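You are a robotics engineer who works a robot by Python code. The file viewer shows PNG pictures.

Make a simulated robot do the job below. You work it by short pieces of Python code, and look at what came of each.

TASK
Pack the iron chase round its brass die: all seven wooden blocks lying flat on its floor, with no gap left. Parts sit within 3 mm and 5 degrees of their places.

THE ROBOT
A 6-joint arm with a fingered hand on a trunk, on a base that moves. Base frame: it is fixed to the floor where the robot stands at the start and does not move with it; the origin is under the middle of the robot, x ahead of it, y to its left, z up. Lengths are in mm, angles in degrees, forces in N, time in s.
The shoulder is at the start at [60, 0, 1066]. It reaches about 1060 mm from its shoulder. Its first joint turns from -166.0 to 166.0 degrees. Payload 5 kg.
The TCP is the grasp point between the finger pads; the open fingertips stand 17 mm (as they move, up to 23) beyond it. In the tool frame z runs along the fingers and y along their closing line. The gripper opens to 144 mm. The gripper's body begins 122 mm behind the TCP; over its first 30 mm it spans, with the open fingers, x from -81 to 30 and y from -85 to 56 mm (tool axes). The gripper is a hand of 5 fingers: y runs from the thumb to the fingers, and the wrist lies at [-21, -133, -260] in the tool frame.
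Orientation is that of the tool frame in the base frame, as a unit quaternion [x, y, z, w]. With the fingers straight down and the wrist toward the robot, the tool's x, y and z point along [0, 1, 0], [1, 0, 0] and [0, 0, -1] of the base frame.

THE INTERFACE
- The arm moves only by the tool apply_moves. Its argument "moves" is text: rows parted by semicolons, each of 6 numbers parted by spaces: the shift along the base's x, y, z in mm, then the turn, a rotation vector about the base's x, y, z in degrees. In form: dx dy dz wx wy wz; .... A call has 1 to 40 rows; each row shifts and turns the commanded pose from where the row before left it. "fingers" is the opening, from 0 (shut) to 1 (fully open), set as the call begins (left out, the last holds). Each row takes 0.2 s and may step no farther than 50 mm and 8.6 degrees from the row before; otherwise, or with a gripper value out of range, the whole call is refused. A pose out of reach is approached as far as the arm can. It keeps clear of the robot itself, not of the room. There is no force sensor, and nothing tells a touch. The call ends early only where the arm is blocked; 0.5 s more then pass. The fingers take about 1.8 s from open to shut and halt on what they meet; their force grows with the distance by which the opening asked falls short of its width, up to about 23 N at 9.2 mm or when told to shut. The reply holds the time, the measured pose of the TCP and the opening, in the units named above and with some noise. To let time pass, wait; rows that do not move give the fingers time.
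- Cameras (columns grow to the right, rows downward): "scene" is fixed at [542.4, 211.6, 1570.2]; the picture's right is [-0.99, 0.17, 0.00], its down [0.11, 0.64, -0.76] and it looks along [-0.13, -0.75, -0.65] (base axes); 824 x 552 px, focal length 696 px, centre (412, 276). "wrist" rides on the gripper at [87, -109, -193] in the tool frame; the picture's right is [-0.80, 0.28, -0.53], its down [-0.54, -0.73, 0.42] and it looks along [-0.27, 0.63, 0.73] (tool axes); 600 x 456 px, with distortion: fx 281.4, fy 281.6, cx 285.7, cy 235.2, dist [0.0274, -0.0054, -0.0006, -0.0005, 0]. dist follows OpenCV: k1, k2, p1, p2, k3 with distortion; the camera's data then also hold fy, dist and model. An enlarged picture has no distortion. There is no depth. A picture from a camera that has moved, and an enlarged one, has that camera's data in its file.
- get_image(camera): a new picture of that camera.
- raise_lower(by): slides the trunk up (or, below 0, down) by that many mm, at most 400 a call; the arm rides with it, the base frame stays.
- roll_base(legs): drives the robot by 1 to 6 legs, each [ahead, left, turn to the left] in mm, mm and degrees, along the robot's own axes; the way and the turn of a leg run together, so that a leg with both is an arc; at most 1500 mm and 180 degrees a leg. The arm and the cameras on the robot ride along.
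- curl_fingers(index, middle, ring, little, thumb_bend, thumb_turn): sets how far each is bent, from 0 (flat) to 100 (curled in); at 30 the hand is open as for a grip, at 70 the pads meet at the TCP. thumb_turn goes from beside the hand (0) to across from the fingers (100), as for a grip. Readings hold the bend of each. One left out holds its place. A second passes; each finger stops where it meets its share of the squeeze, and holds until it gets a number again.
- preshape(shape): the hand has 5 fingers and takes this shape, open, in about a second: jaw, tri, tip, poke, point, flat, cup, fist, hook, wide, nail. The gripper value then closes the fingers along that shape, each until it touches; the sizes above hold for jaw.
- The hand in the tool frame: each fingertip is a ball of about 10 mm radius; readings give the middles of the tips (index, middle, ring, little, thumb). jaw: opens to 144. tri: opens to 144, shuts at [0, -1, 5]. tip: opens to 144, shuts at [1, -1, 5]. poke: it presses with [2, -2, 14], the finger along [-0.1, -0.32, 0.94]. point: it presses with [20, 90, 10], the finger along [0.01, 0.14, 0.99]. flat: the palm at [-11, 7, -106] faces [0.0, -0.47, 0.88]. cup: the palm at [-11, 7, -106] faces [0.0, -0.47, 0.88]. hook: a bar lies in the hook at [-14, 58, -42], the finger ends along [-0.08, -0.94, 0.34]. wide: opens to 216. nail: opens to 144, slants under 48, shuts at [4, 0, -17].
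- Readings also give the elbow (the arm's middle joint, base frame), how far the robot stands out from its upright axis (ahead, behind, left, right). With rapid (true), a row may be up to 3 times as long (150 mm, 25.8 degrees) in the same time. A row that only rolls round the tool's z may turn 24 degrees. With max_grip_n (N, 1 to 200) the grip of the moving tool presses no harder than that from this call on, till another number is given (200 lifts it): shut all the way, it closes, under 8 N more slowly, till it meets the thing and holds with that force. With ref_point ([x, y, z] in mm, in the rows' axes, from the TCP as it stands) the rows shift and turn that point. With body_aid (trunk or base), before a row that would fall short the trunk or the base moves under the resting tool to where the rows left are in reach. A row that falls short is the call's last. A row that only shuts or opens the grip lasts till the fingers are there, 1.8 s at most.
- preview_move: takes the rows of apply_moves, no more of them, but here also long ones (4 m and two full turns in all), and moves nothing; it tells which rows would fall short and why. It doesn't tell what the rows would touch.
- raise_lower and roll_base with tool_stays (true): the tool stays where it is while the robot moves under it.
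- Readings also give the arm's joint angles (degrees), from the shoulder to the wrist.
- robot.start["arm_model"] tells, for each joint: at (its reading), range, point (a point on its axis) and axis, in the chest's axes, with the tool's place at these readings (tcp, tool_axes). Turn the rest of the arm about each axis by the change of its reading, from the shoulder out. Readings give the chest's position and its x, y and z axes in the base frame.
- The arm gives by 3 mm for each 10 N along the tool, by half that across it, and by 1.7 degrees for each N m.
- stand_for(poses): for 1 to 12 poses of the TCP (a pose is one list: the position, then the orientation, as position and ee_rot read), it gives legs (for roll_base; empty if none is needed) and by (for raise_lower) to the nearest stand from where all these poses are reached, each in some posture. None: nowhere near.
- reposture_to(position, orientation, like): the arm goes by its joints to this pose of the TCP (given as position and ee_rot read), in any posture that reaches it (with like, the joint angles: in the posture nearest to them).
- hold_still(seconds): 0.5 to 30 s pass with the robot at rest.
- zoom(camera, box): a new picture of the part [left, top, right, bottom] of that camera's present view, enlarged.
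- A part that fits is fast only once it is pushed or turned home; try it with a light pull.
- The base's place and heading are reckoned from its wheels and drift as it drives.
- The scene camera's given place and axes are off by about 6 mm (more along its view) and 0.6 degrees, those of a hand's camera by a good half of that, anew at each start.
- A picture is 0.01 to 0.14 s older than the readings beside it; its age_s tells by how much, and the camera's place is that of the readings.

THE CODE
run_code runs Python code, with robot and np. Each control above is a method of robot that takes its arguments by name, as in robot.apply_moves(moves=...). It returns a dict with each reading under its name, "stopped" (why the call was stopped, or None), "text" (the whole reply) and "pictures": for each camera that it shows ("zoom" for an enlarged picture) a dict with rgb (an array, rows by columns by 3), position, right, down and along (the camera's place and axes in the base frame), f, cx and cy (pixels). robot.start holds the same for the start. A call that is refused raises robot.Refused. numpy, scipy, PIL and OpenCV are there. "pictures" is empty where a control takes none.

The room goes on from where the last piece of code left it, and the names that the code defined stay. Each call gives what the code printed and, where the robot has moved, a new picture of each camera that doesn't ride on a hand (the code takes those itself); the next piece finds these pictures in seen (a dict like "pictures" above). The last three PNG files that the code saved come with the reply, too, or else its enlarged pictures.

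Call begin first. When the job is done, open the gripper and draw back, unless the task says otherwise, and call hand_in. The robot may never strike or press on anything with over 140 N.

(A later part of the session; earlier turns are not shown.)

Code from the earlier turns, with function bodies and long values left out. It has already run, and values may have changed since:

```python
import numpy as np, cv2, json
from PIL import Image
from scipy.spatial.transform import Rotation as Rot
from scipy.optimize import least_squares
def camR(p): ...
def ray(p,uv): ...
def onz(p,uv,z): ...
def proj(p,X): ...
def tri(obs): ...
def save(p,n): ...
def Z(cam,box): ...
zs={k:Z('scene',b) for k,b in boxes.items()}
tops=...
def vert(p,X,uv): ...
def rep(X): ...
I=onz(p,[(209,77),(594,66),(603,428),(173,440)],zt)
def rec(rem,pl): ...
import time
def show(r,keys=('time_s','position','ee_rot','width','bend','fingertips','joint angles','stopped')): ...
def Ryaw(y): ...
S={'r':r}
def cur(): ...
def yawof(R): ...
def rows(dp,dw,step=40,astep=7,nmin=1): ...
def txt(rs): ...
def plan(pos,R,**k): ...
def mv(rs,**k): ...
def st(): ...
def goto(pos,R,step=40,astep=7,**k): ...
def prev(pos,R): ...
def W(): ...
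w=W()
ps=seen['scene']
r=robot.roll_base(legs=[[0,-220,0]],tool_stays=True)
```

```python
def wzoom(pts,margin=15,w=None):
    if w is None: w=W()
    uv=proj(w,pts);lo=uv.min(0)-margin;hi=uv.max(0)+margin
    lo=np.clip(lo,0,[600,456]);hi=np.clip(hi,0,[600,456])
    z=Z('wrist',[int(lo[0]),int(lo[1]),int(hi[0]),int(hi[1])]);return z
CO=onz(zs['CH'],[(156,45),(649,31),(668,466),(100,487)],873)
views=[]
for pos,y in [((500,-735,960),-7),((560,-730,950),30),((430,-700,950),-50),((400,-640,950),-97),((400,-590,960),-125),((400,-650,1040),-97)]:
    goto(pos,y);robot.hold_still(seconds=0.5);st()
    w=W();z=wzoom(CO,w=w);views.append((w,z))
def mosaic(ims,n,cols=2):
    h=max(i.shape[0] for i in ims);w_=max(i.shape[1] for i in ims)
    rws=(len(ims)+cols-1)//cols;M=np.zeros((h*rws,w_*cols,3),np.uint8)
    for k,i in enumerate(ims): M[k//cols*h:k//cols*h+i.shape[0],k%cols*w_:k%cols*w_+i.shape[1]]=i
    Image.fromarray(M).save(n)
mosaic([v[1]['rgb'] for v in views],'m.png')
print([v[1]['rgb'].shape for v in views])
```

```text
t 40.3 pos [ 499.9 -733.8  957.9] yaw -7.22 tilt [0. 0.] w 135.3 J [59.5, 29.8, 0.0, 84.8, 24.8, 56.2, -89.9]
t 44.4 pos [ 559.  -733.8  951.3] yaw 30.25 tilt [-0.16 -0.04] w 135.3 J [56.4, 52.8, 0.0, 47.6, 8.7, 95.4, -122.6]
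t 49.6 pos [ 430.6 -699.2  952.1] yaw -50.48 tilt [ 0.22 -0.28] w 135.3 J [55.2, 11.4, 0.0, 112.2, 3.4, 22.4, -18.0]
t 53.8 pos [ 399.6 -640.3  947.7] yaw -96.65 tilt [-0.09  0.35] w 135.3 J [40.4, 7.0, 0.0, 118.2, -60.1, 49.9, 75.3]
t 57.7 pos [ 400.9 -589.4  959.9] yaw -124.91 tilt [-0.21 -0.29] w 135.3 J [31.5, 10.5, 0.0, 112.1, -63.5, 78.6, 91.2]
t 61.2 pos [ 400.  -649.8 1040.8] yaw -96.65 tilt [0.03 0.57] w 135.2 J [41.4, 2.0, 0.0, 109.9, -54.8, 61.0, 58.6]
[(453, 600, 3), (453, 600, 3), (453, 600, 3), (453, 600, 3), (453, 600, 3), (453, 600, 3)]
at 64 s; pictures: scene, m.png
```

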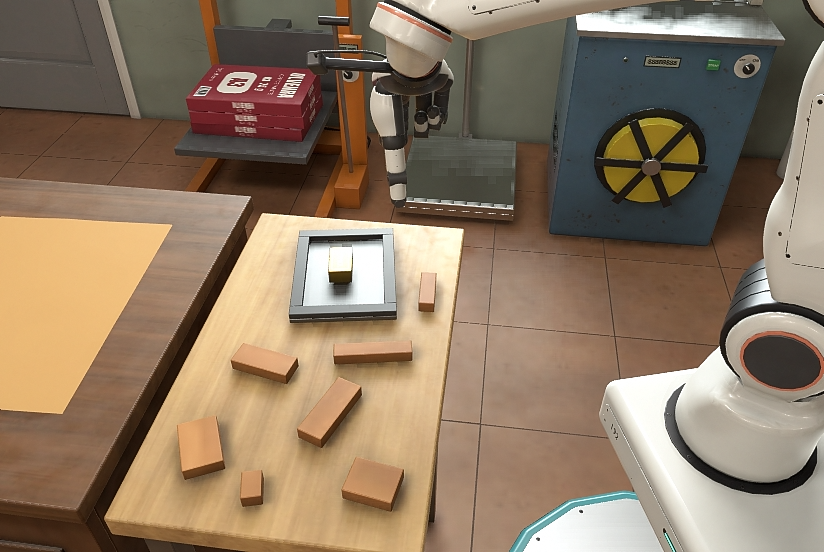

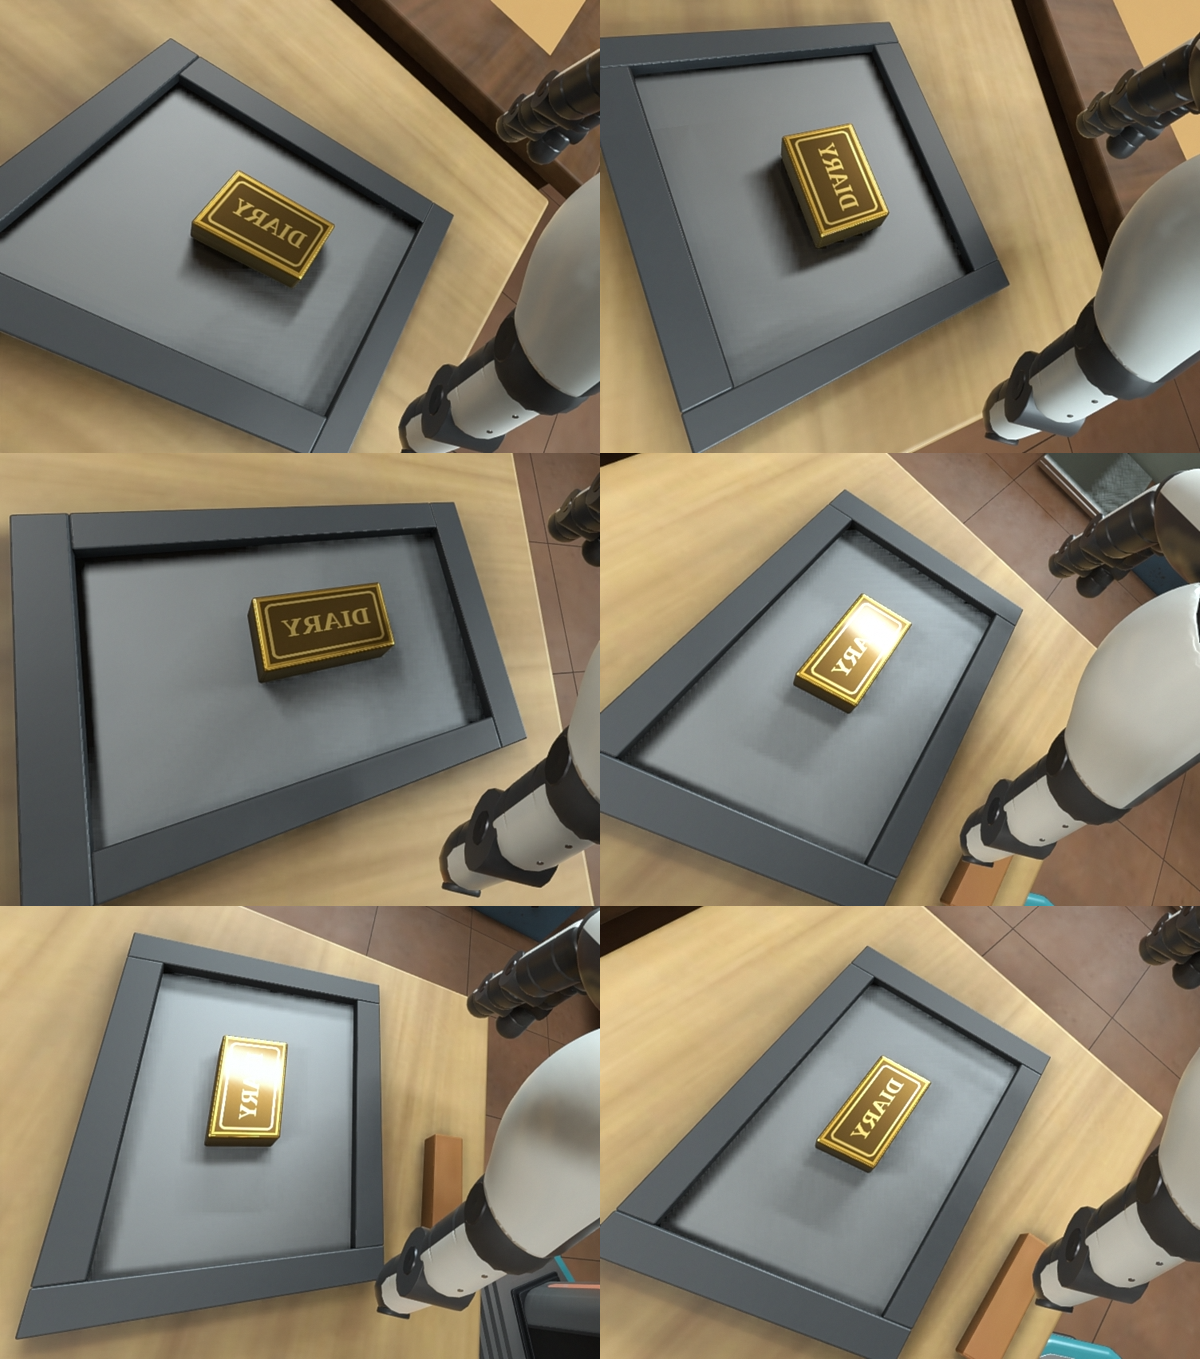

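```python
ann=[dict(O11=(171,39),O10=(454,215),I11=(179,77),I10=(421,222),I00=(325,417),D11=(238,170),D10=(335,225),D00=(300,282),D01=(191,219)),
dict(O11=(890,22),O10=(1009,286),I11=(874,44),I10=(973,270),I00=(734,387),I01=(633,67),D11=(851,124),D10=(889,212),D00=(820,240),D01=(782,136)),
dict(O11=(11,515),O10=(453,502),O00=(526,738),I11=(74,549),I10=(436,527),I00=(494,717),I01=(92,851),D11=(252,598),D10=(380,582),D00=(395,643),D01=(266,671)),
dict(O10=(844,489),O00=(1023,610),I10=(852,520),I00=(995,614),I01=(864,865),I11=(615,758),D10=(862,594),D00=(913,621),D01=(856,702),D11=(796,672)),
dict(O10=(134,933),O00=(379,985),O11=(16,1338),I10=(163,963),I00=(357,1000),I01=(355,1249),I11=(88,1280),D10=(224,1035),D00=(289,1041),D01=(280,1138),D11=(207,1135)),
dict(O10=(866,946),O00=(1050,1056),O11=(617,1211),I10=(874,976),I00=(1021,1064),I11=(657,1226),D10=(883,1056),D00=(930,1082),D01=(873,1166),D11=(817,1139))]
ann=[{k:np.array(v)-[600*(i%2),453*(i//2)] for k,v in a.items()} for i,a in enumerate(ann)]
sann=dict(O10=(156,45),O00=(649,31),O01=(668,466),O11=(100,487),I10=(209,77),I00=(594,66),I01=(603,428),I11=(173,440),D10=(316,135),D00=(434,132),D01=(430,256),D11=(309,260))
def corr(p,c):
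    R=camR(p);q=dict(p)
    q['position']=np.array(p['position'],float)+c[:3]@R
    R2=Rot.from_rotvec(c[3:6],degrees=True).as_matrix()@R
    q['right'],q['down'],q['along']=R2;return q
def chpts(m):
    x,y,z,a,Wd,L,t,du,dv,dw,dl,dh=m;a=np.radians(a);U=np.array([np.cos(a),np.sin(a),0]);V=np.array([-np.sin(a),np.cos(a),0]);c=np.array([x,y,z]);P={}
    for i in(0,1):
        for j in(0,1):
            s,q=2*i-1,2*j-1
            P[f'I{i}{j}']=c+U*s*Wd/2+V*q*L/2;P[f'O{i}{j}']=c+U*s*(Wd/2+t)+V*q*(L/2+t)
            P[f'D{i}{j}']=c+U*(du+s*dw/2)+V*(dv+q*dl/2)+[0,0,dh]
    return P
def res(x,det=False):
    P=chpts(x[:12]);o=[]
    for i,(a,v) in enumerate(zip(ann,views)):
        q=corr(corr(v[1],x[12:18]),x[24+6*i:30+6*i])
        o.append((proj(q,[P[k] for k in a])-np.array(list(a.values()))).ravel())
    q=corr(zs['CH'],x[18:24]);o.append((proj(q,[P[k] for k in sann])-np.array(list(sann.values()))).ravel())
    if det: return o
    o.append(x[12:18]/[3,3,3,.4,.4,.4]);o.append(x[18:24]/[6,6,9,.6,.6,.6]);o.append((x[24:].reshape(-1,6)/[.4,.4,.4,.08,.08,.08]).ravel())
    return np.concatenate(o)
x0=np.r_[504,-631,873,-7,121,169,18,6,-6,35,59,13,np.zeros(12+36)]
s=least_squares(res,x0);xb=s.x
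sd=np.sqrt(np.diag(np.linalg.inv(s.jac.T@s.jac)))
np.set_printoptions(suppress=True,linewidth=160)
print(xb[:12].round(2),sd[:12].round(2));print(xb[12:18].round(2),sd[12:18].round(2));print(xb[18:24].round(2),sd[18:24].round(2));print(xb[24:].reshape(-1,6).round(2))
print([np.sqrt((o**2).mean()).round(2) for o in res(xb,True)])
```

```text
[ 487.49 -629.2   896.66   -7.82  111.33  154.37   15.46    5.47   -5.44   32.09   54.1    12.68] [0.31 0.32 3.32 0.27 0.75 1.01 0.13 0.11 0.16 0.26 0.39 0.26]
[ 6.51 -8.63  7.66  0.74  0.75  0.34] [1.64 1.42 2.11 0.19 0.18 0.22]
[ -2.94 -17.83  76.96  -0.07  -0.61  -0.55] [3.71 3.09 5.78 0.12 0.21 0.2 ]
[[ 0.32  0.08  0.03  0.01 -0.07 -0.03]
 [-0.35 -0.7  -0.25 -0.1   0.09 -0.06]
 [ 0.02  0.12  1.65 -0.02 -0.2  -0.03]
 [-0.11 -0.03  0.07 -0.04 -0.02 -0.04]
 [-1.11  0.05  1.03 -0.01  0.03 -0.07]
 [ 1.35  0.33 -2.4   0.19  0.2   0.24]]
[np.float64(1.44), np.float64(1.21), np.float64(1.41), np.float64(1.56), np.float64(1.6), np.float64(7.72), np.float64(1.48)]
at 64 s; pictures: none, as the robot has not moved
```

```python
del ann[5]['O11']
s=least_squares(res,x0);xb=s.x
sd=np.sqrt(np.diag(np.linalg.inv(s.jac.T@s.jac)))
print(xb[:12].round(2),sd[:12].round(2));print(xb[12:18].round(2),sd[12:18].round(2));print(xb[18:24].round(2),sd[18:24].round(2));print(xb[24:].reshape(-1,6).round(2))
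print([np.sqrt((o**2).mean()).round(2) for o in res(xb,True)])
for a,o in zip(ann+[sann],res(xb,True)): print({k:tuple(v.round(1).tolist()) for k,v in zip(a,o.reshape(-1,2))})
```

```text
[ 486.63 -627.97  878.48   -7.84  119.26  166.62   17.74    5.96   -6.32   34.63   58.4    13.22] [0.32 0.33 3.41 0.26 0.81 1.11 0.16 0.12 0.17 0.29 0.43 0.27]
[ 3.66  0.62  1.48 -0.06  0.16 -0.06] [1.66 1.48 2.13 0.19 0.18 0.21]
[ 4.04  0.81  7.44 -0.23 -0.66 -0.55] [3.9  3.23 6.37 0.12 0.2  0.19]
[[ 0.31 -0.06 -0.24 -0.05 -0.    0.02]
 [-0.04 -0.26 -0.2  -0.05  0.07  0.02]
 [-0.09  0.1   0.53  0.   -0.03  0.01]
 [-0.09  0.01  0.01 -0.02  0.   -0.01]
 [-0.26  0.2   0.11  0.06  0.02 -0.  ]
 [ 0.24  0.03 -0.19  0.06 -0.05 -0.04]]
[np.float64(1.27), np.float64(1.14), np.float64(0.89), np.float64(1.11), np.float64(0.78), np.float64(1.03), np.float64(0.84)]
{'O11': (-0.3, -0.8), 'O10': (-0.4, 0.2), 'I11': (-1.1, -2.4), 'I10': (1.1, 1.0), 'I00': (1.0, 0.1), 'D11': (0.1, -0.2), 'D10': (0.0, 0.2), 'D00': (0.1, -2.2), 'D01': (0.4, 3.6)}
{'O11': (-0.0, 0.4), 'O10': (0.9, -1.5), 'I11': (-0.4, 1.2), 'I10': (0.7, 0.5), 'I00': (-0.4, -0.6), 'I01': (-2.4, -0.5), 'D11': (0.6, -0.3), 'D10': (0.4, 2.0), 'D00': (0.6, -2.7), 'D01': (0.3, 1.2)}
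{'O11': (0.7, 0.1), 'O10': (0.8, 0.2), 'O00': (0.8, -0.4), 'I11': (-1.0, 1.2), 'I10': (-0.0, 0.6), 'I00': (-2.7, -1.2), 'I01': (0.3, -1.0), 'D11': (1.2, -0.1), 'D10': (-0.4, 0.1), 'D00': (0.1, 1.2), 'D01': (-0.3, -0.2)}
{'O10': (0.5, -0.3), 'O00': (-0.2, -0.6), 'I10': (0.0, -0.5), 'I00': (0.6, 0.2), 'I01': (1.0, -0.9), 'I11': (0.3, -1.2), 'D10': (0.1, -2.1), 'D00': (-1.3, 1.4), 'D01': (-0.5, 3.2), 'D11': (-0.9, 0.9)}
{'O10': (0.6, 0.1), 'O00': (0.0, -0.0), 'O11': (0.0, 0.2), 'I10': (1.3, 1.1), 'I00': (-0.1, 0.3), 'I01': (-0.1, -1.1), 'I11': (-1.1, -0.1), 'D10': (-0.1, -0.4), 'D00': (-1.5, 1.5), 'D01': (-0.6, -1.2), 'D11': (0.9, 0.6)}
{'O10': (1.1, -0.3), 'O00': (0.6, 0.6), 'I10': (0.4, 1.4), 'I00': (0.1, -0.1), 'I11': (-2.0, -1.3), 'D10': (-0.8, -1.5), 'D00': (1.5, -0.5), 'D01': (1.2, 1.5), 'D11': (-0.3, 0.6)}
{'O10': (0.5, 0.1), 'O00': (-0.6, -0.0), 'O01': (0.8, 2.0), 'O11': (1.1, -0.2), 'I10': (0.6, 0.4), 'I00': (-0.8, 0.3), 'I01': (-0.1, -1.6), 'I11': (-1.9, 0.5), 'D10': (1.3, -0.3), 'D00': (-0.7, -0.7), 'D01': (-0.2, -0.1), 'D11': (-0.1, -0.3)}
at 64 s; pictures: none, as the robot has not moved
```

```python
goto((600,-520,960),-7,fingers=0.3);st()
def pz():
    p,R=cur();return np.r_[p,yawof(R),np.degrees(R.as_matrix()[:2,2])].round(2)
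for i in range(3):
    S['r']=robot.hold_still(seconds=0.5);print('hold',pz())
for i in range(3):
    mv([np.zeros(6)]);print('zero',pz())
for d in [(1,0,0)]*4+[(-1,0,0)]*4+[(0,1,0)]*3+[(0,-1,0)]*3+[(0,0,-1)]*4+[(0,0,1)]*3:
    mv([np.r_[d,0,0,0]]);print(d,pz(),S['r']['time_s'])
```

```text
t 68.6 pos [ 599.9 -522.1  960.7] yaw -7.22 tilt [-0.02 -0.32] w 43.7 J [36.8, 15.6, 0.0, 104.9, 25.8, 35.8, -64.8]
hold [ 599.7  -522.1   960.6    -7.29    0.23   -0.26]
hold [ 599.7  -522.1   960.6    -7.29    0.15   -0.17]
hold [ 599.7  -522.1   960.5    -7.29    0.15   -0.17]
zero [ 599.7  -522.1   960.6    -7.29    0.15   -0.17]
zero [ 599.7  -522.1   960.6    -7.29    0.15   -0.17]
zero [ 599.7  -522.1   960.6    -7.29    0.15   -0.17]
(1, 0, 0) [ 600.5  -521.1   959.5    -7.29    0.15   -0.17] 71.6
(1, 0, 0) [ 602.2  -521.4   960.6    -7.29    0.15   -0.17] 72.3
(1, 0, 0) [ 603.3  -521.4   961.4    -7.54    0.31   -0.18] 72.8
(1, 0, 0) [ 605.5  -519.6   959.9    -7.29    0.24   -0.1 ] 73.4
(-1, 0, 0) [ 604.   -520.8   960.9    -7.29    0.24   -0.1 ] 73.9
(-1, 0, 0) [ 603.4  -520.2   961.5    -7.29    0.24   -0.1 ] 74.7
(-1, 0, 0) [ 601.6  -519.7   960.2    -7.29    0.24   -0.1 ] 75.2
(-1, 0, 0) [ 599.9  -520.1   960.     -7.29    0.24   -0.1 ] 75.7
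(0, 1, 0) [ 599.8  -518.3   959.7    -7.46    0.24   -0.1 ] 76.2
(0, 1, 0) [ 600.8  -518.5   959.     -7.29    0.24   -0.1 ] 76.6
(0, 1, 0) [ 599.8  -517.5   959.3    -7.29    0.24   -0.1 ] 77.3
(0, -1, 0) [ 599.3  -518.6   959.     -7.29    0.24   -0.1 ] 77.7
(0, -1, 0) [ 600.8  -519.9   959.     -7.29    0.24   -0.1 ] 78.2
(0, -1, 0) [ 600.7  -520.    959.     -7.29    0.24   -0.1 ] 78.5
(0, 0, -1) [ 600.2  -519.8   959.2    -7.29    0.24   -0.1 ] 79.0
(0, 0, -1) [ 600.9  -520.2   958.1    -7.29    0.24   -0.1 ] 79.5
(0, 0, -1) [ 599.7  -521.3   955.9    -7.29    0.24   -0.1 ] 79.9
(0, 0, -1) [ 600.5  -520.1   954.9    -7.29    0.24   -0.1 ] 80.4
(0, 0, 1) [ 601.8  -521.1   957.5    -7.29    0.24   -0.1 ] 81.1
(0, 0, 1) [ 601.1  -520.5   959.1    -7.29    0.23   -0.26] 81.6
(0, 0, 1) [ 601.1  -520.6   959.1    -7.29    0.24   -0.1 ] 81.9
at 82 s; pictures: scene
```

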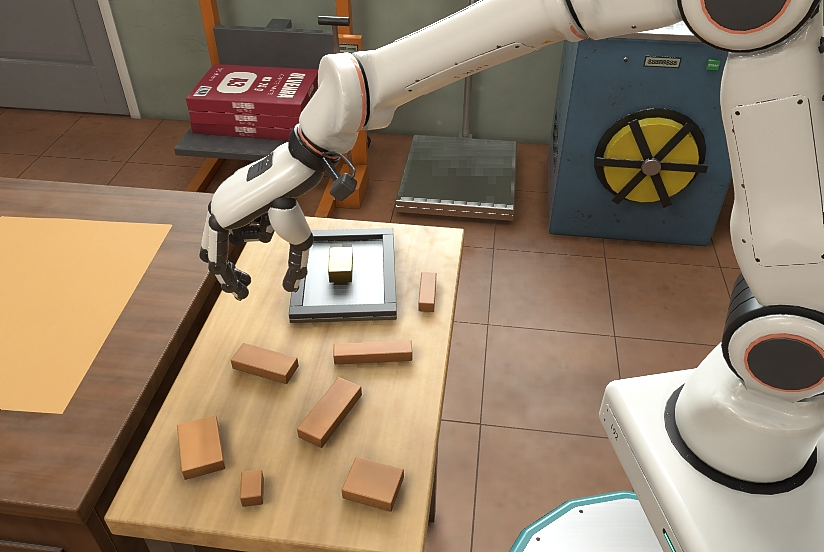

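```python
def gray(p): return cv2.cvtColor(p['rgb'],cv2.COLOR_RGB2GRAY).astype(np.float32)
bx=(200,190,337,282)
z0=Z('scene',bx);save(z0,'a.png');p0=cur()[0]
def track(a,b,box):
    l,t,r_,bo=box;T=gray(a)[t:bo,l:r_];Rm=cv2.matchTemplate(gray(b),T,cv2.TM_CCOEFF_NORMED)
    y,x=np.unravel_index(Rm.argmax(),Rm.shape)
    f=lambda m,c,p_:0.5*(m-p_)/(m-2*c+p_)
    return np.array([x+f(*Rm[y,x-1:x+2])-l,y+f(*Rm[y-1:y+2,x])-t])
cum=np.zeros(3)
for d in [(1,0,0)]*3+[(-1,0,0)]*3+[(0,1,0)]*2+[(0,-1,0)]*2+[(0,0,-1)]*3+[(0,0,1)]*3+[(.3,0,0)]*3:
    mv([np.r_[d,0,0,0]]);cum+=d;S['r']=robot.hold_still(seconds=0.5)
    z=Z('scene',bx);pp=cur()[0]
    o=np.array([40,0,40.])
    k=np.linalg.norm(p0+o-z0['position'])/z0['f']
    print(d,'seen',(track(z0,z,(100,90,260,300))*k).round(2),'cmd',((proj(z0,p0+o+cum)-proj(z0,p0+o))[0]*k).round(2),'read',((proj(z0,pp+o)-proj(z0,p0+o))[0]*k).round(2))
```

```text
(1, 0, 0) seen [-1.38 -0.49] cmd [-1.05  0.11] read [-1.41  0.81]
(1, 0, 0) seen [-2.37 -0.71] cmd [-2.09  0.22] read [-1.89  0.45]
(1, 0, 0) seen [-3.94 -0.9 ] cmd [-3.14  0.33] read [-4.08 -0.43]
(-1, 0, 0) seen [-2.62 -1.26] cmd [-2.09  0.22] read [-1.28 -0.84]
(-1, 0, 0) seen [-1.21 -0.68] cmd [-1.05  0.11] read [-1.64  0.27]
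(-1, 0, 0) seen [-0.02 -0.97] cmd [0. 0.] read [ 1.3  -0.67]
(0, 1, 0) seen [-0.24  0.02] cmd [-0.01  0.64] read [0.63 1.84]
(0, 1, 0) seen [-0.35  0.43] cmd [-0.03  1.28] read [0.61 1.66]
(0, -1, 0) seen [-0.37 -0.83] cmd [-0.01  0.64] read [-0.12  0.42]
(0, -1, 0) seen [-1.06 -1.79] cmd [0. 0.] read [0.48 0.06]
(0, 0, -1) seen [-0.19  0.36] cmd [0.16 0.8 ] read [0.79 0.61]
(0, 0, -1) seen [0.25 0.88] cmd [0.33 1.6 ] read [1.19 2.65]
(0, 0, -1) seen [-0.51  1.48] cmd [0.49 2.4 ] read [0.65 1.94]
(0, 0, 1) seen [0.26 0.96] cmd [0.33 1.6 ] read [-0.14  2.25]
(0, 0, 1) seen [ 0.12 -0.78] cmd [0.16 0.8 ] read [ 0.52 -0.23]
(0, 0, 1) seen [ 0.11 -1.99] cmd [0. 0.] read [ 1.17 -1.19]
(0.3, 0, 0) seen [ 0.06 -1.86] cmd [-0.31  0.03] read [ 1.17 -1.19]
(0.3, 0, 0) seen [-0.86 -0.64] cmd [-0.63  0.07] read [0.02 0.97]
(0.3, 0, 0) seen [-0.75 -0.95] cmd [-0.94  0.1 ] read [0.11 0.69]
at 101 s; pictures: scene, a.png
```

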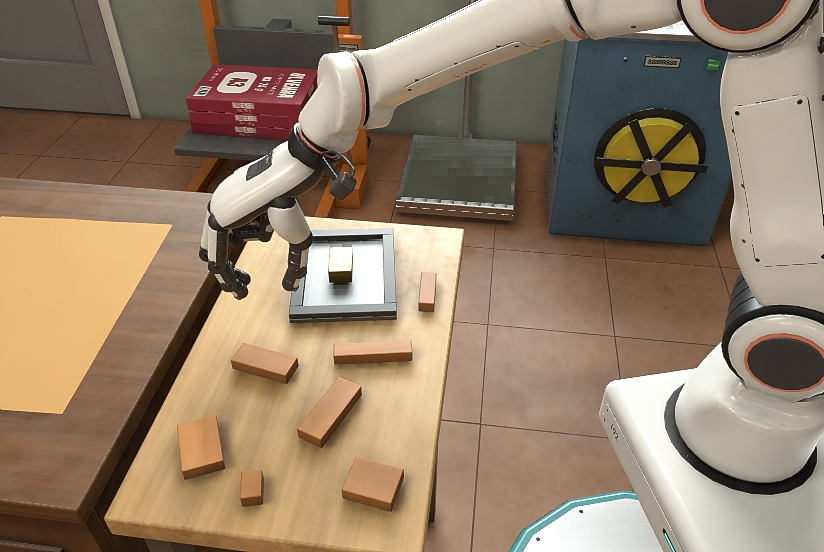

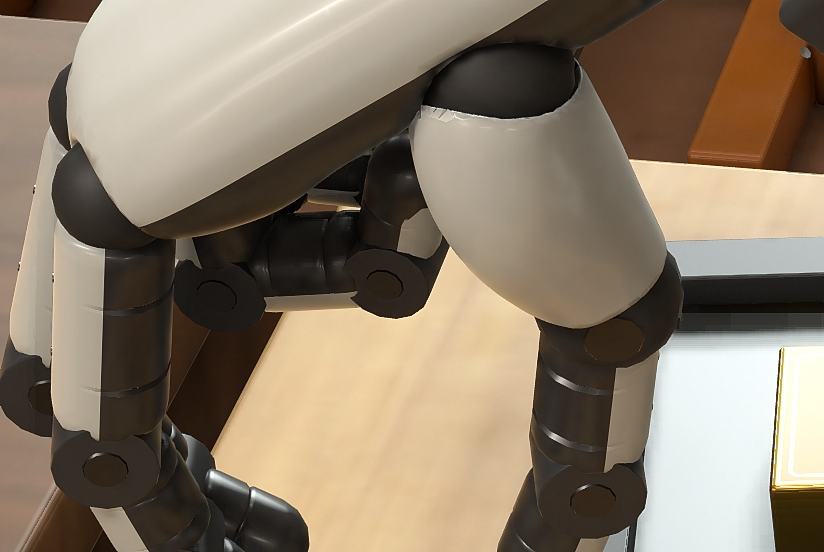

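```python
C={'p':cur()[0].copy(),'R':cur()[1]}
def mv(rs,filt=0.25,**k):
    for i in range(0,len(rs),40):
        ch=rs[i:i+40]
        r=robot.apply_moves(moves=txt(ch),**k);S['r']=r
        for q in ch:
            C['p']=C['p']+q[:3];C['R']=Rot.from_rotvec(q[3:],degrees=True)*C['R']
        p,R=cur()
        if r['stopped'] or np.linalg.norm(p-C['p'])>12:
            print('STOPPED/short',r['stopped'],r['text'][-300:]);C['p'],C['R']=p,R;raise RuntimeError('short')
        C['p']=C['p']+filt*(p-C['p']);C['R']=Rot.from_rotvec(filt*(R*C['R'].inv()).as_rotvec())*C['R']
    return r
def plan(pos,R,**k):
    if not isinstance(R,Rot): R=Ryaw(R)
    return rows(np.array(pos,float)-C['p'],(R*C['R'].inv()).as_rotvec(degrees=True),**k)
def rel(d,w=(0,0,0),step=10,astep=3,filt=0,**k): return mv(rows(np.array(d,float),np.array(w,float),step=step,astep=astep),filt=filt,**k)
def tips():
    p,R=cur();return (p+R.apply(np.array(S['r']['fingertips'])))
SC=xb[18:24].copy();WC=xb[12:18].copy()
def sbox(X,wd=137):
    u,v=proj(corr(ps,SC),X)[0];h=wd*552/824
    u=np.clip(u,wd/2,824-wd/2);v=np.clip(v,h/2,552-h/2)
    return (int(round(u-wd/2)),int(round(v-h/2)),int(round(u-wd/2))+wd,int(round(v-h/2))+int(round(h)))
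for k in tops: print(k,onz(corr(zs[k],SC),tops[k],879).mean(0).round(1))
goto((625,-600,930),-7,fingers=0.15);st()
goto((625,-600,886),-7,step=10);st();print(tips()[[0,1,4]])
bx=sbox((625,-600,870));z0=Z('scene',bx);save(z0,'a.png')
print(proj(corr(z0,SC),tips()[[0,1,4]]))
```

```text
A [ 369.8 -559.2  879. ]
B [ 614.  -457.6  879. ]
C [ 468.3 -450.2  879. ]
D [ 535.1 -359.8  879. ]
E [ 692.9 -335.3  879. ]
F [ 497.3 -247.1  879. ]
G [ 633.1 -266.6  879. ]
t 102.2 pos [ 626.2 -600.8  932.6] yaw -7.29 tilt [ 0.08 -0.09] w 20.0 J [41.7, 27.9, 0.0, 91.7, 27.2, 39.7, -71.3]
t 103.8 pos [ 624.8 -601.3  887.3] yaw -6.97 tilt [-0.09 -0.08] w 19.7 J [41.9, 31.2, 0.0, 93.6, 33.6, 35.6, -76.7]
[[ 647.47686621 -592.09324126  881.15383596]
 [ 643.93453358 -616.94686814  881.29207672]
 [ 603.77381295 -598.53492926  882.52780532]]
[[310.52838533 274.10901633]
 [325.11016937 206.87209142]
 [489.11515161 231.33058458]]
at 104 s; pictures: scene, a.png
```

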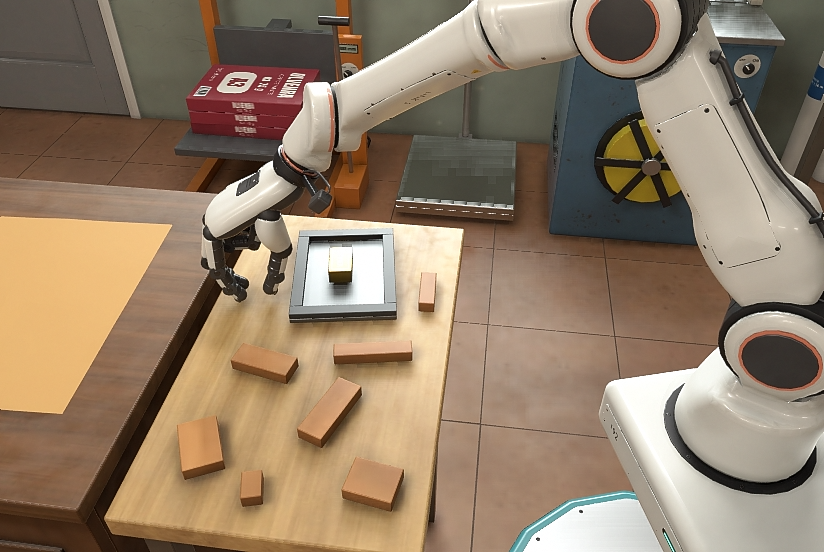

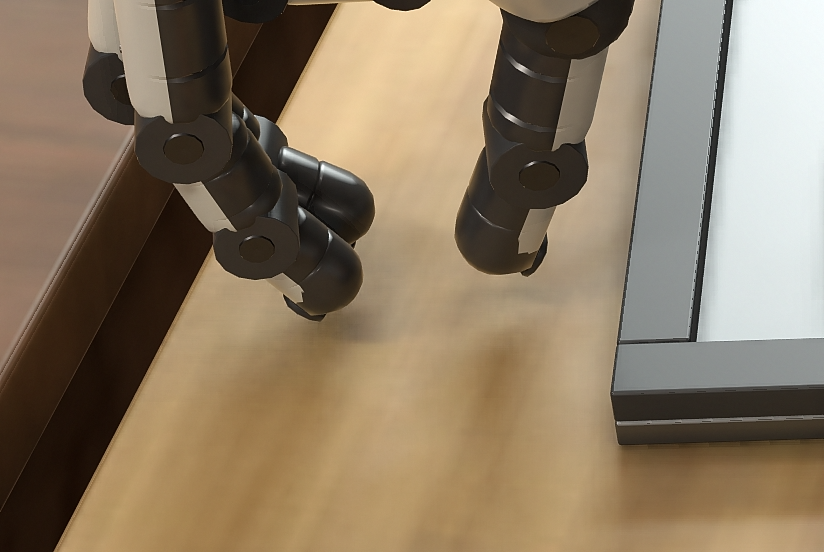

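```python
k=np.linalg.norm(C['p']-z0['position'])/z0['f']
vz=(proj(z0,C['p']+[0,0,-1])-proj(z0,C['p']))[0]
for i in range(13):
    rel((0,0,-1.5));z=Z('scene',bx)
    a=track(z0,z,(280,230,365,322))[1]/vz[1];b=track(z0,z,(455,190,550,280))[1]/vz[1];c_=track(z0,z,(110,10,230,120))[1]/vz[1]
    print(C['p'][2].round(1),cur()[0][2],'idx %.1f thumb %.1f knuckle %.1f'%(a,b,c_),np.array(S['r']['fingertips'])[[0,1,4]].ravel())
    if 1.5*(i+1)-a>3: break
save(z,'a.png')
```

```text
884.8 884.8 idx 0.2 thumb 0.3 knuckle 0.1 [ 11.9  21.4   6.1 -13.2  20.9   6.    0.2 -21.2   4.8]
883.3 884.0 idx 3.5 thumb 3.6 knuckle 3.7 [ 11.9  21.4   6.1 -13.2  20.9   6.    0.2 -21.2   4.8]
881.8 881.6 idx 4.3 thumb 4.4 knuckle 4.8 [ 11.9  21.4   6.1 -13.2  20.9   6.    0.2 -21.2   4.8]
880.3 879.6 idx 8.2 thumb 8.2 knuckle 8.8 [ 11.9  21.4   6.1 -13.2  20.9   6.    0.2 -21.2   4.8]
878.8 877.9 idx 9.2 thumb 9.1 knuckle 10.0 [ 11.9  21.4   6.1 -13.2  20.9   6.    0.2 -21.2   4.8]
877.3 877.8 idx 9.0 thumb 9.1 knuckle 9.5 [ 11.9  21.4   6.1 -13.2  20.9   6.   -0.3 -21.8   3.9]
875.8 877.5 idx 9.5 thumb 9.0 knuckle 10.0 [ 11.9  21.4   6.1 -13.2  20.9   6.   -0.3 -21.8   3.9]
874.3 877.4 idx 9.3 thumb 9.0 knuckle 10.3 [ 11.9  21.4   6.1 -13.2  20.9   6.   -0.3 -21.8   3.9]
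872.8 877.4 idx 9.6 thumb 8.9 knuckle 10.3 [ 12.6  20.1   5.9 -13.2  20.9   6.   -0.3 -21.8   3.9]
at 109 s; pictures: scene, a.png
```

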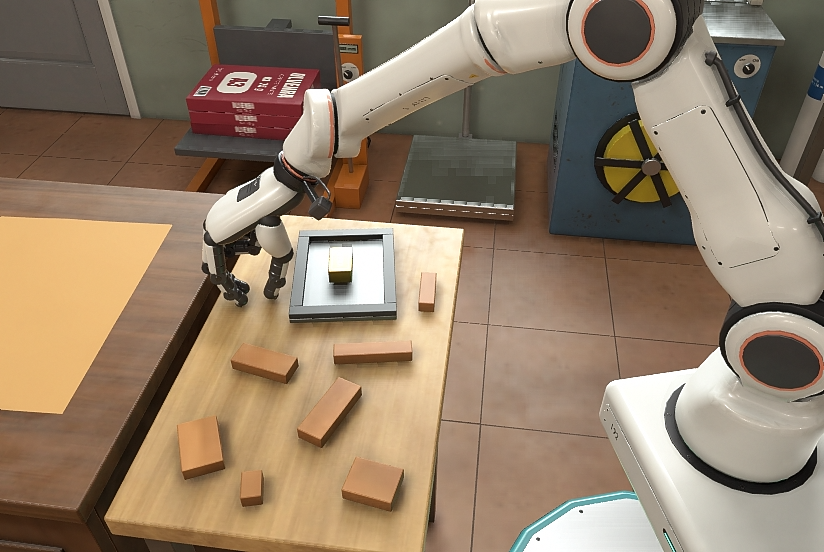

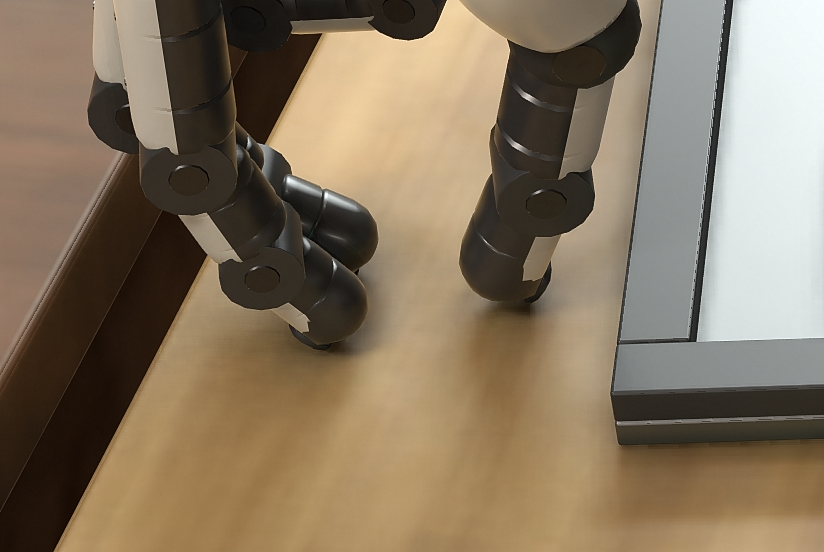

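```python
rel((0,0,30));goto((560,-560,1000),-7)
P=np.array([480,-470,1010.]);cp=corr(ps,SC)['position']
xa=(cp-P)/np.linalg.norm(cp-P);ya=np.cross([0,0,-1],xa);ya/=np.linalg.norm(ya);za=np.cross(xa,ya)
Rs=Rot.from_matrix(np.c_[xa,ya,za]);print(Rs.as_matrix().round(2));print(prev(P,Rs))
```

```text
[[ 0.07  1.    0.05]
 [ 0.77 -0.08  0.63]
 [ 0.63  0.   -0.77]]
every row is in reach
fingertips at the last pose, as now bent (base frame): [[502.0, -459.0, 1014.0], [500.0, -478.0, 998.0], [463.0, -545.0, 1049.0], [460.0, -564.0, 1045.0], [458.0, -465.0, 1007.0]]
at 111 s; pictures: scene
```

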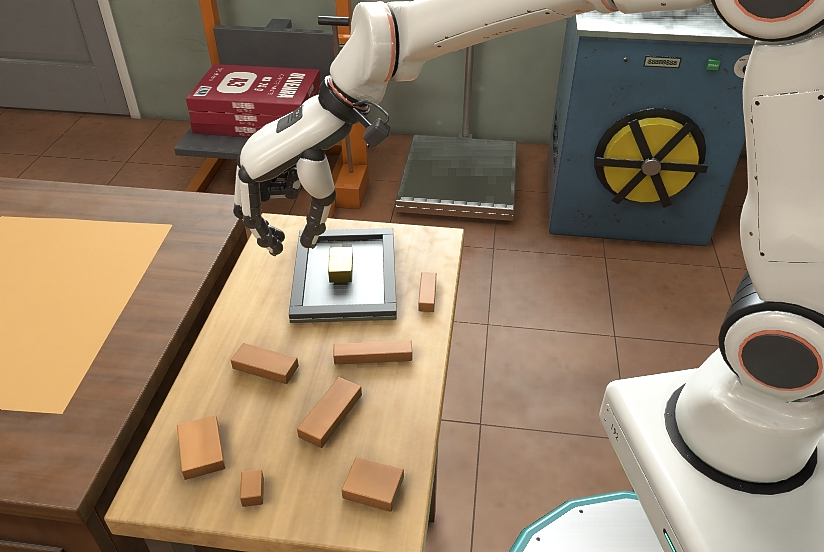

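```python
goto(P,Rs);st()
def grip(wd,n=8,**k): return mv([np.zeros(6)]*n,filt=0,fingers=float(np.clip(wd/144,0,1)),**k)
def shape(s):
    S['r']=robot.preshape(shape=s)
def profile(label,yr=(-60,60),zr=(-45,25),s=5):
    p,R=cur();z=corr(Z('scene',sbox(p+R.apply([0,0,-10]),137)),SC)
    ys,zz=np.meshgrid(np.arange(yr[0],yr[1],1/s),np.arange(zr[0],zr[1],1/s))
    X=p+R.apply(np.c_[np.full(ys.size,3.),ys.ravel(),zz.ravel()]);uv=proj(z,X).astype(np.float32)
    im=cv2.remap(z['rgb'],uv[:,0].reshape(ys.shape),uv[:,1].reshape(ys.shape),cv2.INTER_LINEAR)
    im=(255*(im/255.)**0.6).astype(np.uint8)
    for y in range(yr[0],yr[1],10):
        for q in range(-40,zr[1],10): cv2.circle(im,(int((y-yr[0])*s),int((q-zr[0])*s)),2 if (y and q) else 3,(0,0,255),-1)
    ft=np.array(S['r']['fingertips'])
    for t in ft[[0,4]]: cv2.circle(im,(int((t[1]-yr[0])*s),int((t[2]-zr[0])*s)),10*s,(255,0,0),1)
    cv2.putText(im,label+' w=%.1f'%S['r']['width'],(5,im.shape[0]-8),0,0.6,(0,120,0),2)
    print(label,S['r']['width'],ft[[0,1,4]].ravel())
    return im
ims=[]
for wd in (23,47,71): grip(wd);ims.append(profile('tri'))
shape('nail')
for wd in (56,47,41,35,23): grip(wd);ims.append(profile('nail'))
mosaic(ims,'m.png')
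```

```text
t 112.4 pos [ 479.7 -471.2 1009.1] yaw -5.03 tilt [ 3.46 36.12] w 21.4 J [57.0, 16.2, 0.0, 107.9, 32.0, 84.3, -90.1]
tri 21.8 [ 12.2  21.1   5.8 -13.2  20.9   6.   -0.3 -21.8   3.9]
tri 45.0 [ 11.6  32.5   6.2 -12.8  32.7   6.    0.7 -34.    4.1]
tri 67.5 [ 12.5  44.8   6.5 -13.1  45.    6.2   0.2 -46.4   3.8]
nail 55.8 [  0.3  38.4  -8.9 -13.2  -4.7 -66.9   1.1 -39.2 -10.3]
nail 44.5 [  2.4  33.2 -16.  -13.5  -5.  -67.1   2.7 -35.  -17.6]
nail 41.0 [  2.1  30.7 -16.7 -13.5  -5.  -67.1   1.9 -32.4 -17.9]
nail 35.3 [  2.5  28.2 -16.8 -11.2  -6.2 -67.7   2.8 -29.  -18.2]
nail 22.9 [  4.   21.6 -15.8 -11.2  -6.2 -67.7   2.4 -22.4 -18.2]
at 132 s; pictures: scene, m.png
```

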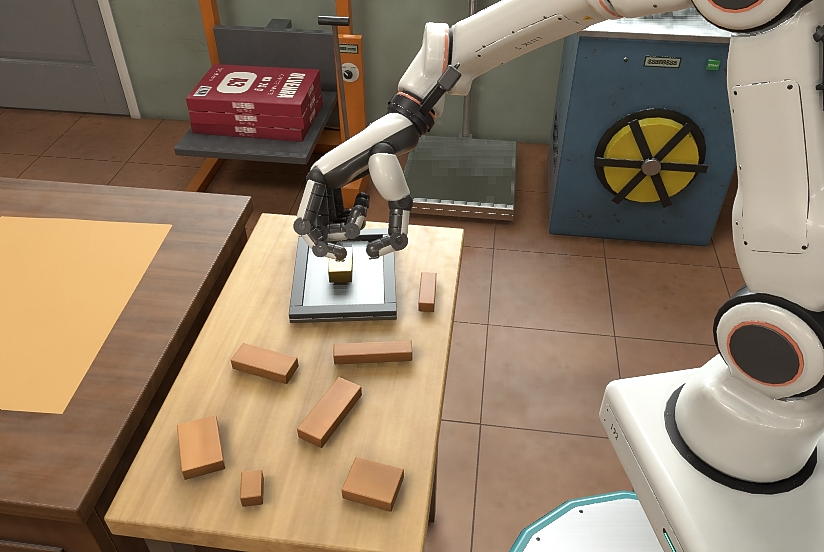

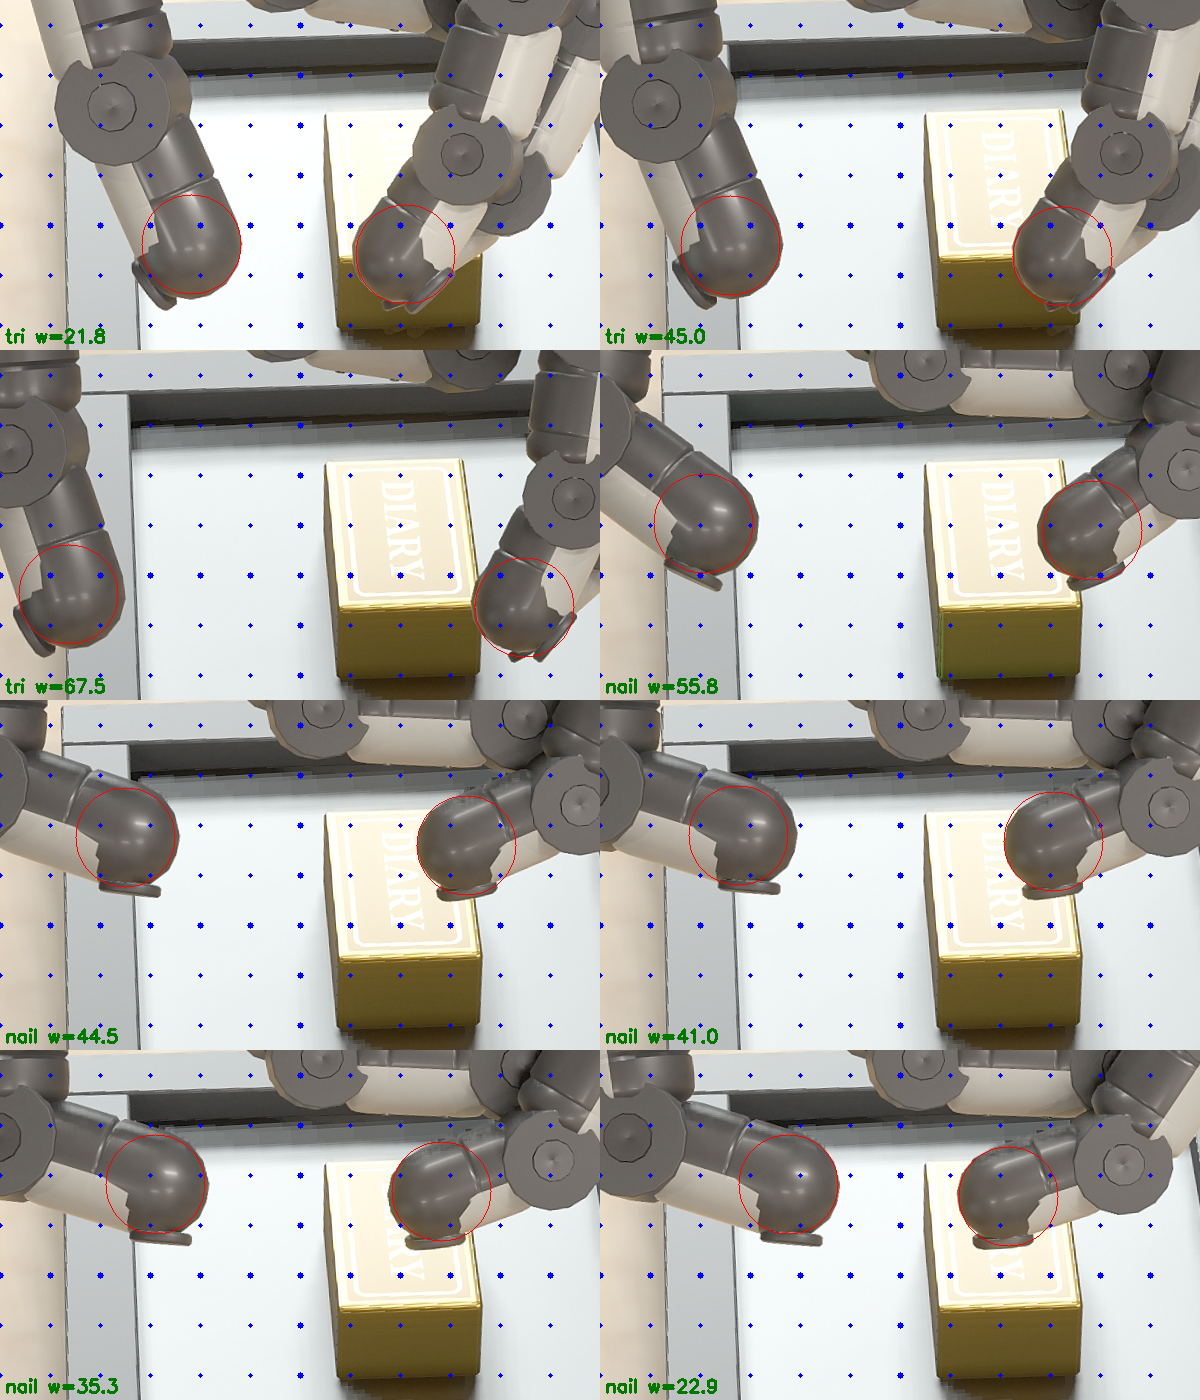

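```python
shape('tri');goto((430,-480,1050),-7,fingers=0.5);goto((250,-600,1080),-30);st()
src=r'''
import numpy as np, cv2
from scipy.spatial.transform import Rotation as Rot
from scipy.ndimage import map_coordinates, gaussian_filter1d
from scipy.optimize import least_squares
def Rz(a): return Rot.from_euler('z',a,degrees=True).as_matrix()
def mkbox(c,R,d,r,kind): return dict(c=np.array(c,float),R=R,h=np.array(d,float)/2,r=r,kind=kind)
def chase_boxes(m):
    x,y,z,a,Wd,L,t,du,dv,dw,dl,dh=m;R=Rz(a);c=np.array([x,y,z]);H=10.
    B=[]
    for s in(-1,1): B.append(mkbox(c+R@[s*(Wd+t)/2,0,-H/2],R,(t,L,H),.4,'side'))
    for s in(-1,1): B.append(mkbox(c+R@[0,s*(L+t)/2,-H/2],R,(Wd+2*t,t,H),.4,'end'))
    B.append(mkbox(c+R@[du,dv,(dh-H)/2],R,(dw,dl,dh+H),.8,'die'))
    return B
def edge_specs(b,sp=4.):
    out=[]
    for ax in range(3):
        i,j=[k for k in range(3) if k!=ax]
        for si in(-1,1):
            for sj in(-1,1):
                k=b['kind']
                if k=='side' and not(ax==1 and sj==1): continue
                if k=='end' and not(ax!=2 and sj==1): continue
                if k=='die' and not(ax==2 or sj==1): continue
                n=max(2,int(2*b['h'][ax]/sp));lim=1-2.5/b['h'][ax]
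                if k=='end' and ax==0 and si==b.get('inner',0): lim=1-22/b['h'][ax]
                for t in np.linspace(-lim,lim,n): out.append((ax,i,si,j,sj,t))
    return np.array(out)
def edge_pts(b,sp,cam):
    ax,i,si,j,sj,t=sp.T;ax=ax.astype(int);i=i.astype(int);j=j.astype(int)
    Rt=b['R'].T;h=b['h'];r=b['r']
    e=Rt[ax];n1=Rt[i]*si[:,None];n2=Rt[j]*sj[:,None]
    A=b['c']+e*(t*h[ax])[:,None]+n1*(h[i]-r)[:,None]+n2*(h[j]-r)[:,None]
    v=cam-A;v/=np.linalg.norm(v,axis=1)[:,None]
    d1=(v*n1).sum(1);d2=(v*n2).sum(1)
    n=np.cross(e,v);n/=np.linalg.norm(n,axis=1)[:,None];m=(n1+n2)/2**.5
    n*=np.sign((n*m).sum(1))[:,None]
    both=(d1>0)&(d2>0)
    P=A+r*np.where(both[:,None],m,n)
    ok=((d1>0)|(d2>0))&~(both&(np.minimum(d1,d2)<.15))
    return P,e,n,ok,both
def occluded(P,cam,boxes,spheres):
    d=cam-P;L=np.linalg.norm(d,axis=1);d=d/L[:,None];oc=np.zeros(len(P),bool)
    for b in boxes:
        o=(P-b['c'])@b['R'];dd=d@b['R'];h=b['h']+.3
        with np.errstate(all='ignore'):
            t1=(-h-o)/dd;t2=(h-o)/dd
        tn=np.minimum(t1,t2).max(1);tf=np.maximum(t1,t2).min(1)
        oc|=(tf>np.maximum(tn,1.5))
    for c,r in spheres:
        t=np.clip(((c-P)*d).sum(1),0,L);oc|=np.linalg.norm(P+d*t[:,None]-c,axis=1)<r
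    return oc
def prep(p):
    if 'lab' not in p:
        lab=cv2.cvtColor(p['rgb'].astype(np.float32)/255,cv2.COLOR_RGB2Lab);lab[...,1:]*=1.8
        p['lab']=cv2.GaussianBlur(lab,(0,0),.8)
    return p['lab']
def search(p,proj,b,others,spheres,rng):
    cam=np.array(p['position'],float);sp=edge_specs(b);P,e,n,ok,both=edge_pts(b,sp,cam)
    ok&=~occluded(P,cam,others,spheres)
    if not ok.any(): return None
    sp,P,e,n,both=sp[ok],P[ok],e[ok],n[ok],both[ok]
    uv=proj(p,P);T=proj(p,P+e)-uv;N=np.c_[-T[:,1],T[:,0]];N/=np.linalg.norm(N,axis=1)[:,None]
    N*=np.sign(((proj(p,P+n)-uv)*N).sum(1))[:,None]
    ppm=p['f']/np.linalg.norm(P-cam,axis=1);lab=prep(p);Hh,Ww=lab.shape[:2]
    s=np.arange(-rng-1,rng+1.01,.1);a=np.linspace(-1.5,1.5,5)
    G=uv[:,None,None]+N[:,None,None]*(s[None,:,None,None]*ppm[:,None,None,None])+T[:,None,None]*a[None,None,:,None]
    ins=(G[...,0].min((1,2))>1)&(G[...,0].max((1,2))<Ww-2)&(G[...,1].min((1,2))>1)&(G[...,1].max((1,2))<Hh-2)
    V=np.stack([map_coordinates(lab[...,k],[G[...,1],G[...,0]],order=1,mode='nearest').mean(2) for k in range(3)],-1)
    g=np.linalg.norm(gaussian_filter1d(V,2.5,axis=1,order=1),axis=2)*10
    if b['kind']=='blk':
        wood=((V[...,1]>1.8*9)&(V[...,2]>1.8*10)).astype(float)
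        wi=np.roll(gaussian_filter1d(wood,3,axis=1),7,axis=1);g=g*(wi>.5)
    wgt=np.exp(-.5*(s/(rng*.9))**2)*(np.abs(s)<=rng)
    k=(g*wgt).argmax(1);r_=np.arange(len(k))
    for _ in range(4):
        k=np.clip(k,1,len(s)-2);k=k+(g[r_,k+1]>g[r_,k])-(g[r_,k-1]>g[r_,k])
    k=np.clip(k,1,len(s)-2)
    good=ins&(g[r_,k]>7)
    if not good.any(): return None
    q=uv+N*(s[k]*ppm)[:,None]
    return dict(sp=sp[good],q=q[good],N=N[good],ppm=ppm[good],w=np.where(both,.5,1.)[good])
def eres(p,proj,b,m):
    P=edge_pts(b,m['sp'],np.array(p['position'],float))[0]
    return ((proj(p,P)-m['q'])*m['N']).sum(1)/m['ppm']
def fit(x0,model,prior,proj,rngs=(3,2,1.2,.8),sig=.25):
    """model(x)-> list of (cam, boxes, use_idx, spheres)"""
    x=np.array(x0,float)
    for rng in rngs:
        M=[[ (i,search(p,proj,B[i],B[:i]+B[i+1:],sph,rng)) for i in use] for p,B,use,sph in model(x)]
        def raw(x):
            return [[eres(p,proj,B[i],m) for i,m in ms if m is not None] for (p,B,use,sph),ms in zip(model(x),M)]
        wv=np.concatenate([m['w'] for ms in M for i,m in ms if m is not None])
        def f(x):
            r=np.concatenate([a for l in raw(x) for a in l]);c=max(.25,rng*.25)
            return np.r_[wv*np.sign(r)*c*np.sqrt(np.log1p((r/c)**2))/sig*.5,prior(x)]
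        s=least_squares(f,x,diff_step=None,max_nfev=25,x_scale='jac');x=s.x
    return x,dict(M=M,raw=raw(x),sd=np.sqrt(np.diag(np.linalg.pinv(s.jac.T@s.jac))),mod=model(x))
def overlay(info,k,proj,dots=True):
    p,B,use,sph=info['mod'][k];im=p['rgb'].copy();cam=np.array(p['position'],float)
    for i,m in info['M'][k]:
        if m is None: continue
        P=edge_pts(B[i],m['sp'],cam)[0];uv=proj(p,P);r=eres(p,proj,B[i],m)
        for a,rr in zip(uv,r): cv2.circle(im,(int(round(a[0]*16)),int(round(a[1]*16))),24,(0,255,0) if abs(rr)<.4 else (255,0,255),-1,cv2.LINE_AA,4)
    return im
'''
open('ef.py','w').write(src);exec(src)
_cb=chase_boxes
def chase_boxes(m):
    B=_cb(m);B[2]['inner']=1;B[3]['inner']=-1;return B
zch=Z('scene',(273,222,423,327));prep(zch)
for v in views: prep(v[1])
def model(x):
    B=chase_boxes(x[:12]);o=[(corr(zch,x[18:24]),B,range(5),[])]
    for i,v in enumerate(views): o.append((corr(corr(v[1],x[12:18]),x[24+6*i:30+6*i]),B,range(5),[]))
    return o
def prior(x): return np.r_[(x[2]-877.5)/1.5,x[12:18]/[3,3,3,.4,.4,.4],x[18:24]/[6,6,9,.6,.6,.6],(x[24:].reshape(-1,6)/[.6,.6,.6,.1,.1,.1]).ravel()]
t0=time.time();xc,info=fit(xb,model,prior,proj,rngs=(1.5,.8));print(time.time()-t0)
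print(xc[:12].round(2),info['sd'][:12].round(2));print(xc[12:18].round(2),xc[18:24].round(2))
print([np.median(np.abs(np.concatenate(r_))).round(2) for r_ in info['raw']])
Image.fromarray(overlay(info,0,proj)).save('a.png');mosaic([overlay(info,k,proj) for k in (1,3,4,5)],'m.png')
```

```text
t 137.2 pos [ 251.6 -599.4 1081.6] yaw -30.10 tilt [-0.23  0.4 ] w 71.8 J [78.5, -17.1, 0.0, 122.9, 17.2, 62.4, -81.0]
29.362454175949097
[ 486.78 -627.89  877.52   -7.92  120.03  167.75   17.72    5.99   -5.97   34.83   58.82   13.11] [0.38 0.37 1.36 0.26 0.61 0.85 0.1  0.06 0.07 0.2  0.32 0.2 ]
[ 1.9   0.32  1.37  0.09 -0.12 -0.03] [ 6.57 -1.24  2.41 -0.06 -0.58 -0.53]
[np.float64(0.17), np.float64(0.09), np.float64(0.17), np.float64(0.08), np.float64(0.09), np.float64(0.09), np.float64(0.11)]
at 137 s; pictures: scene, a.png, m.png
```

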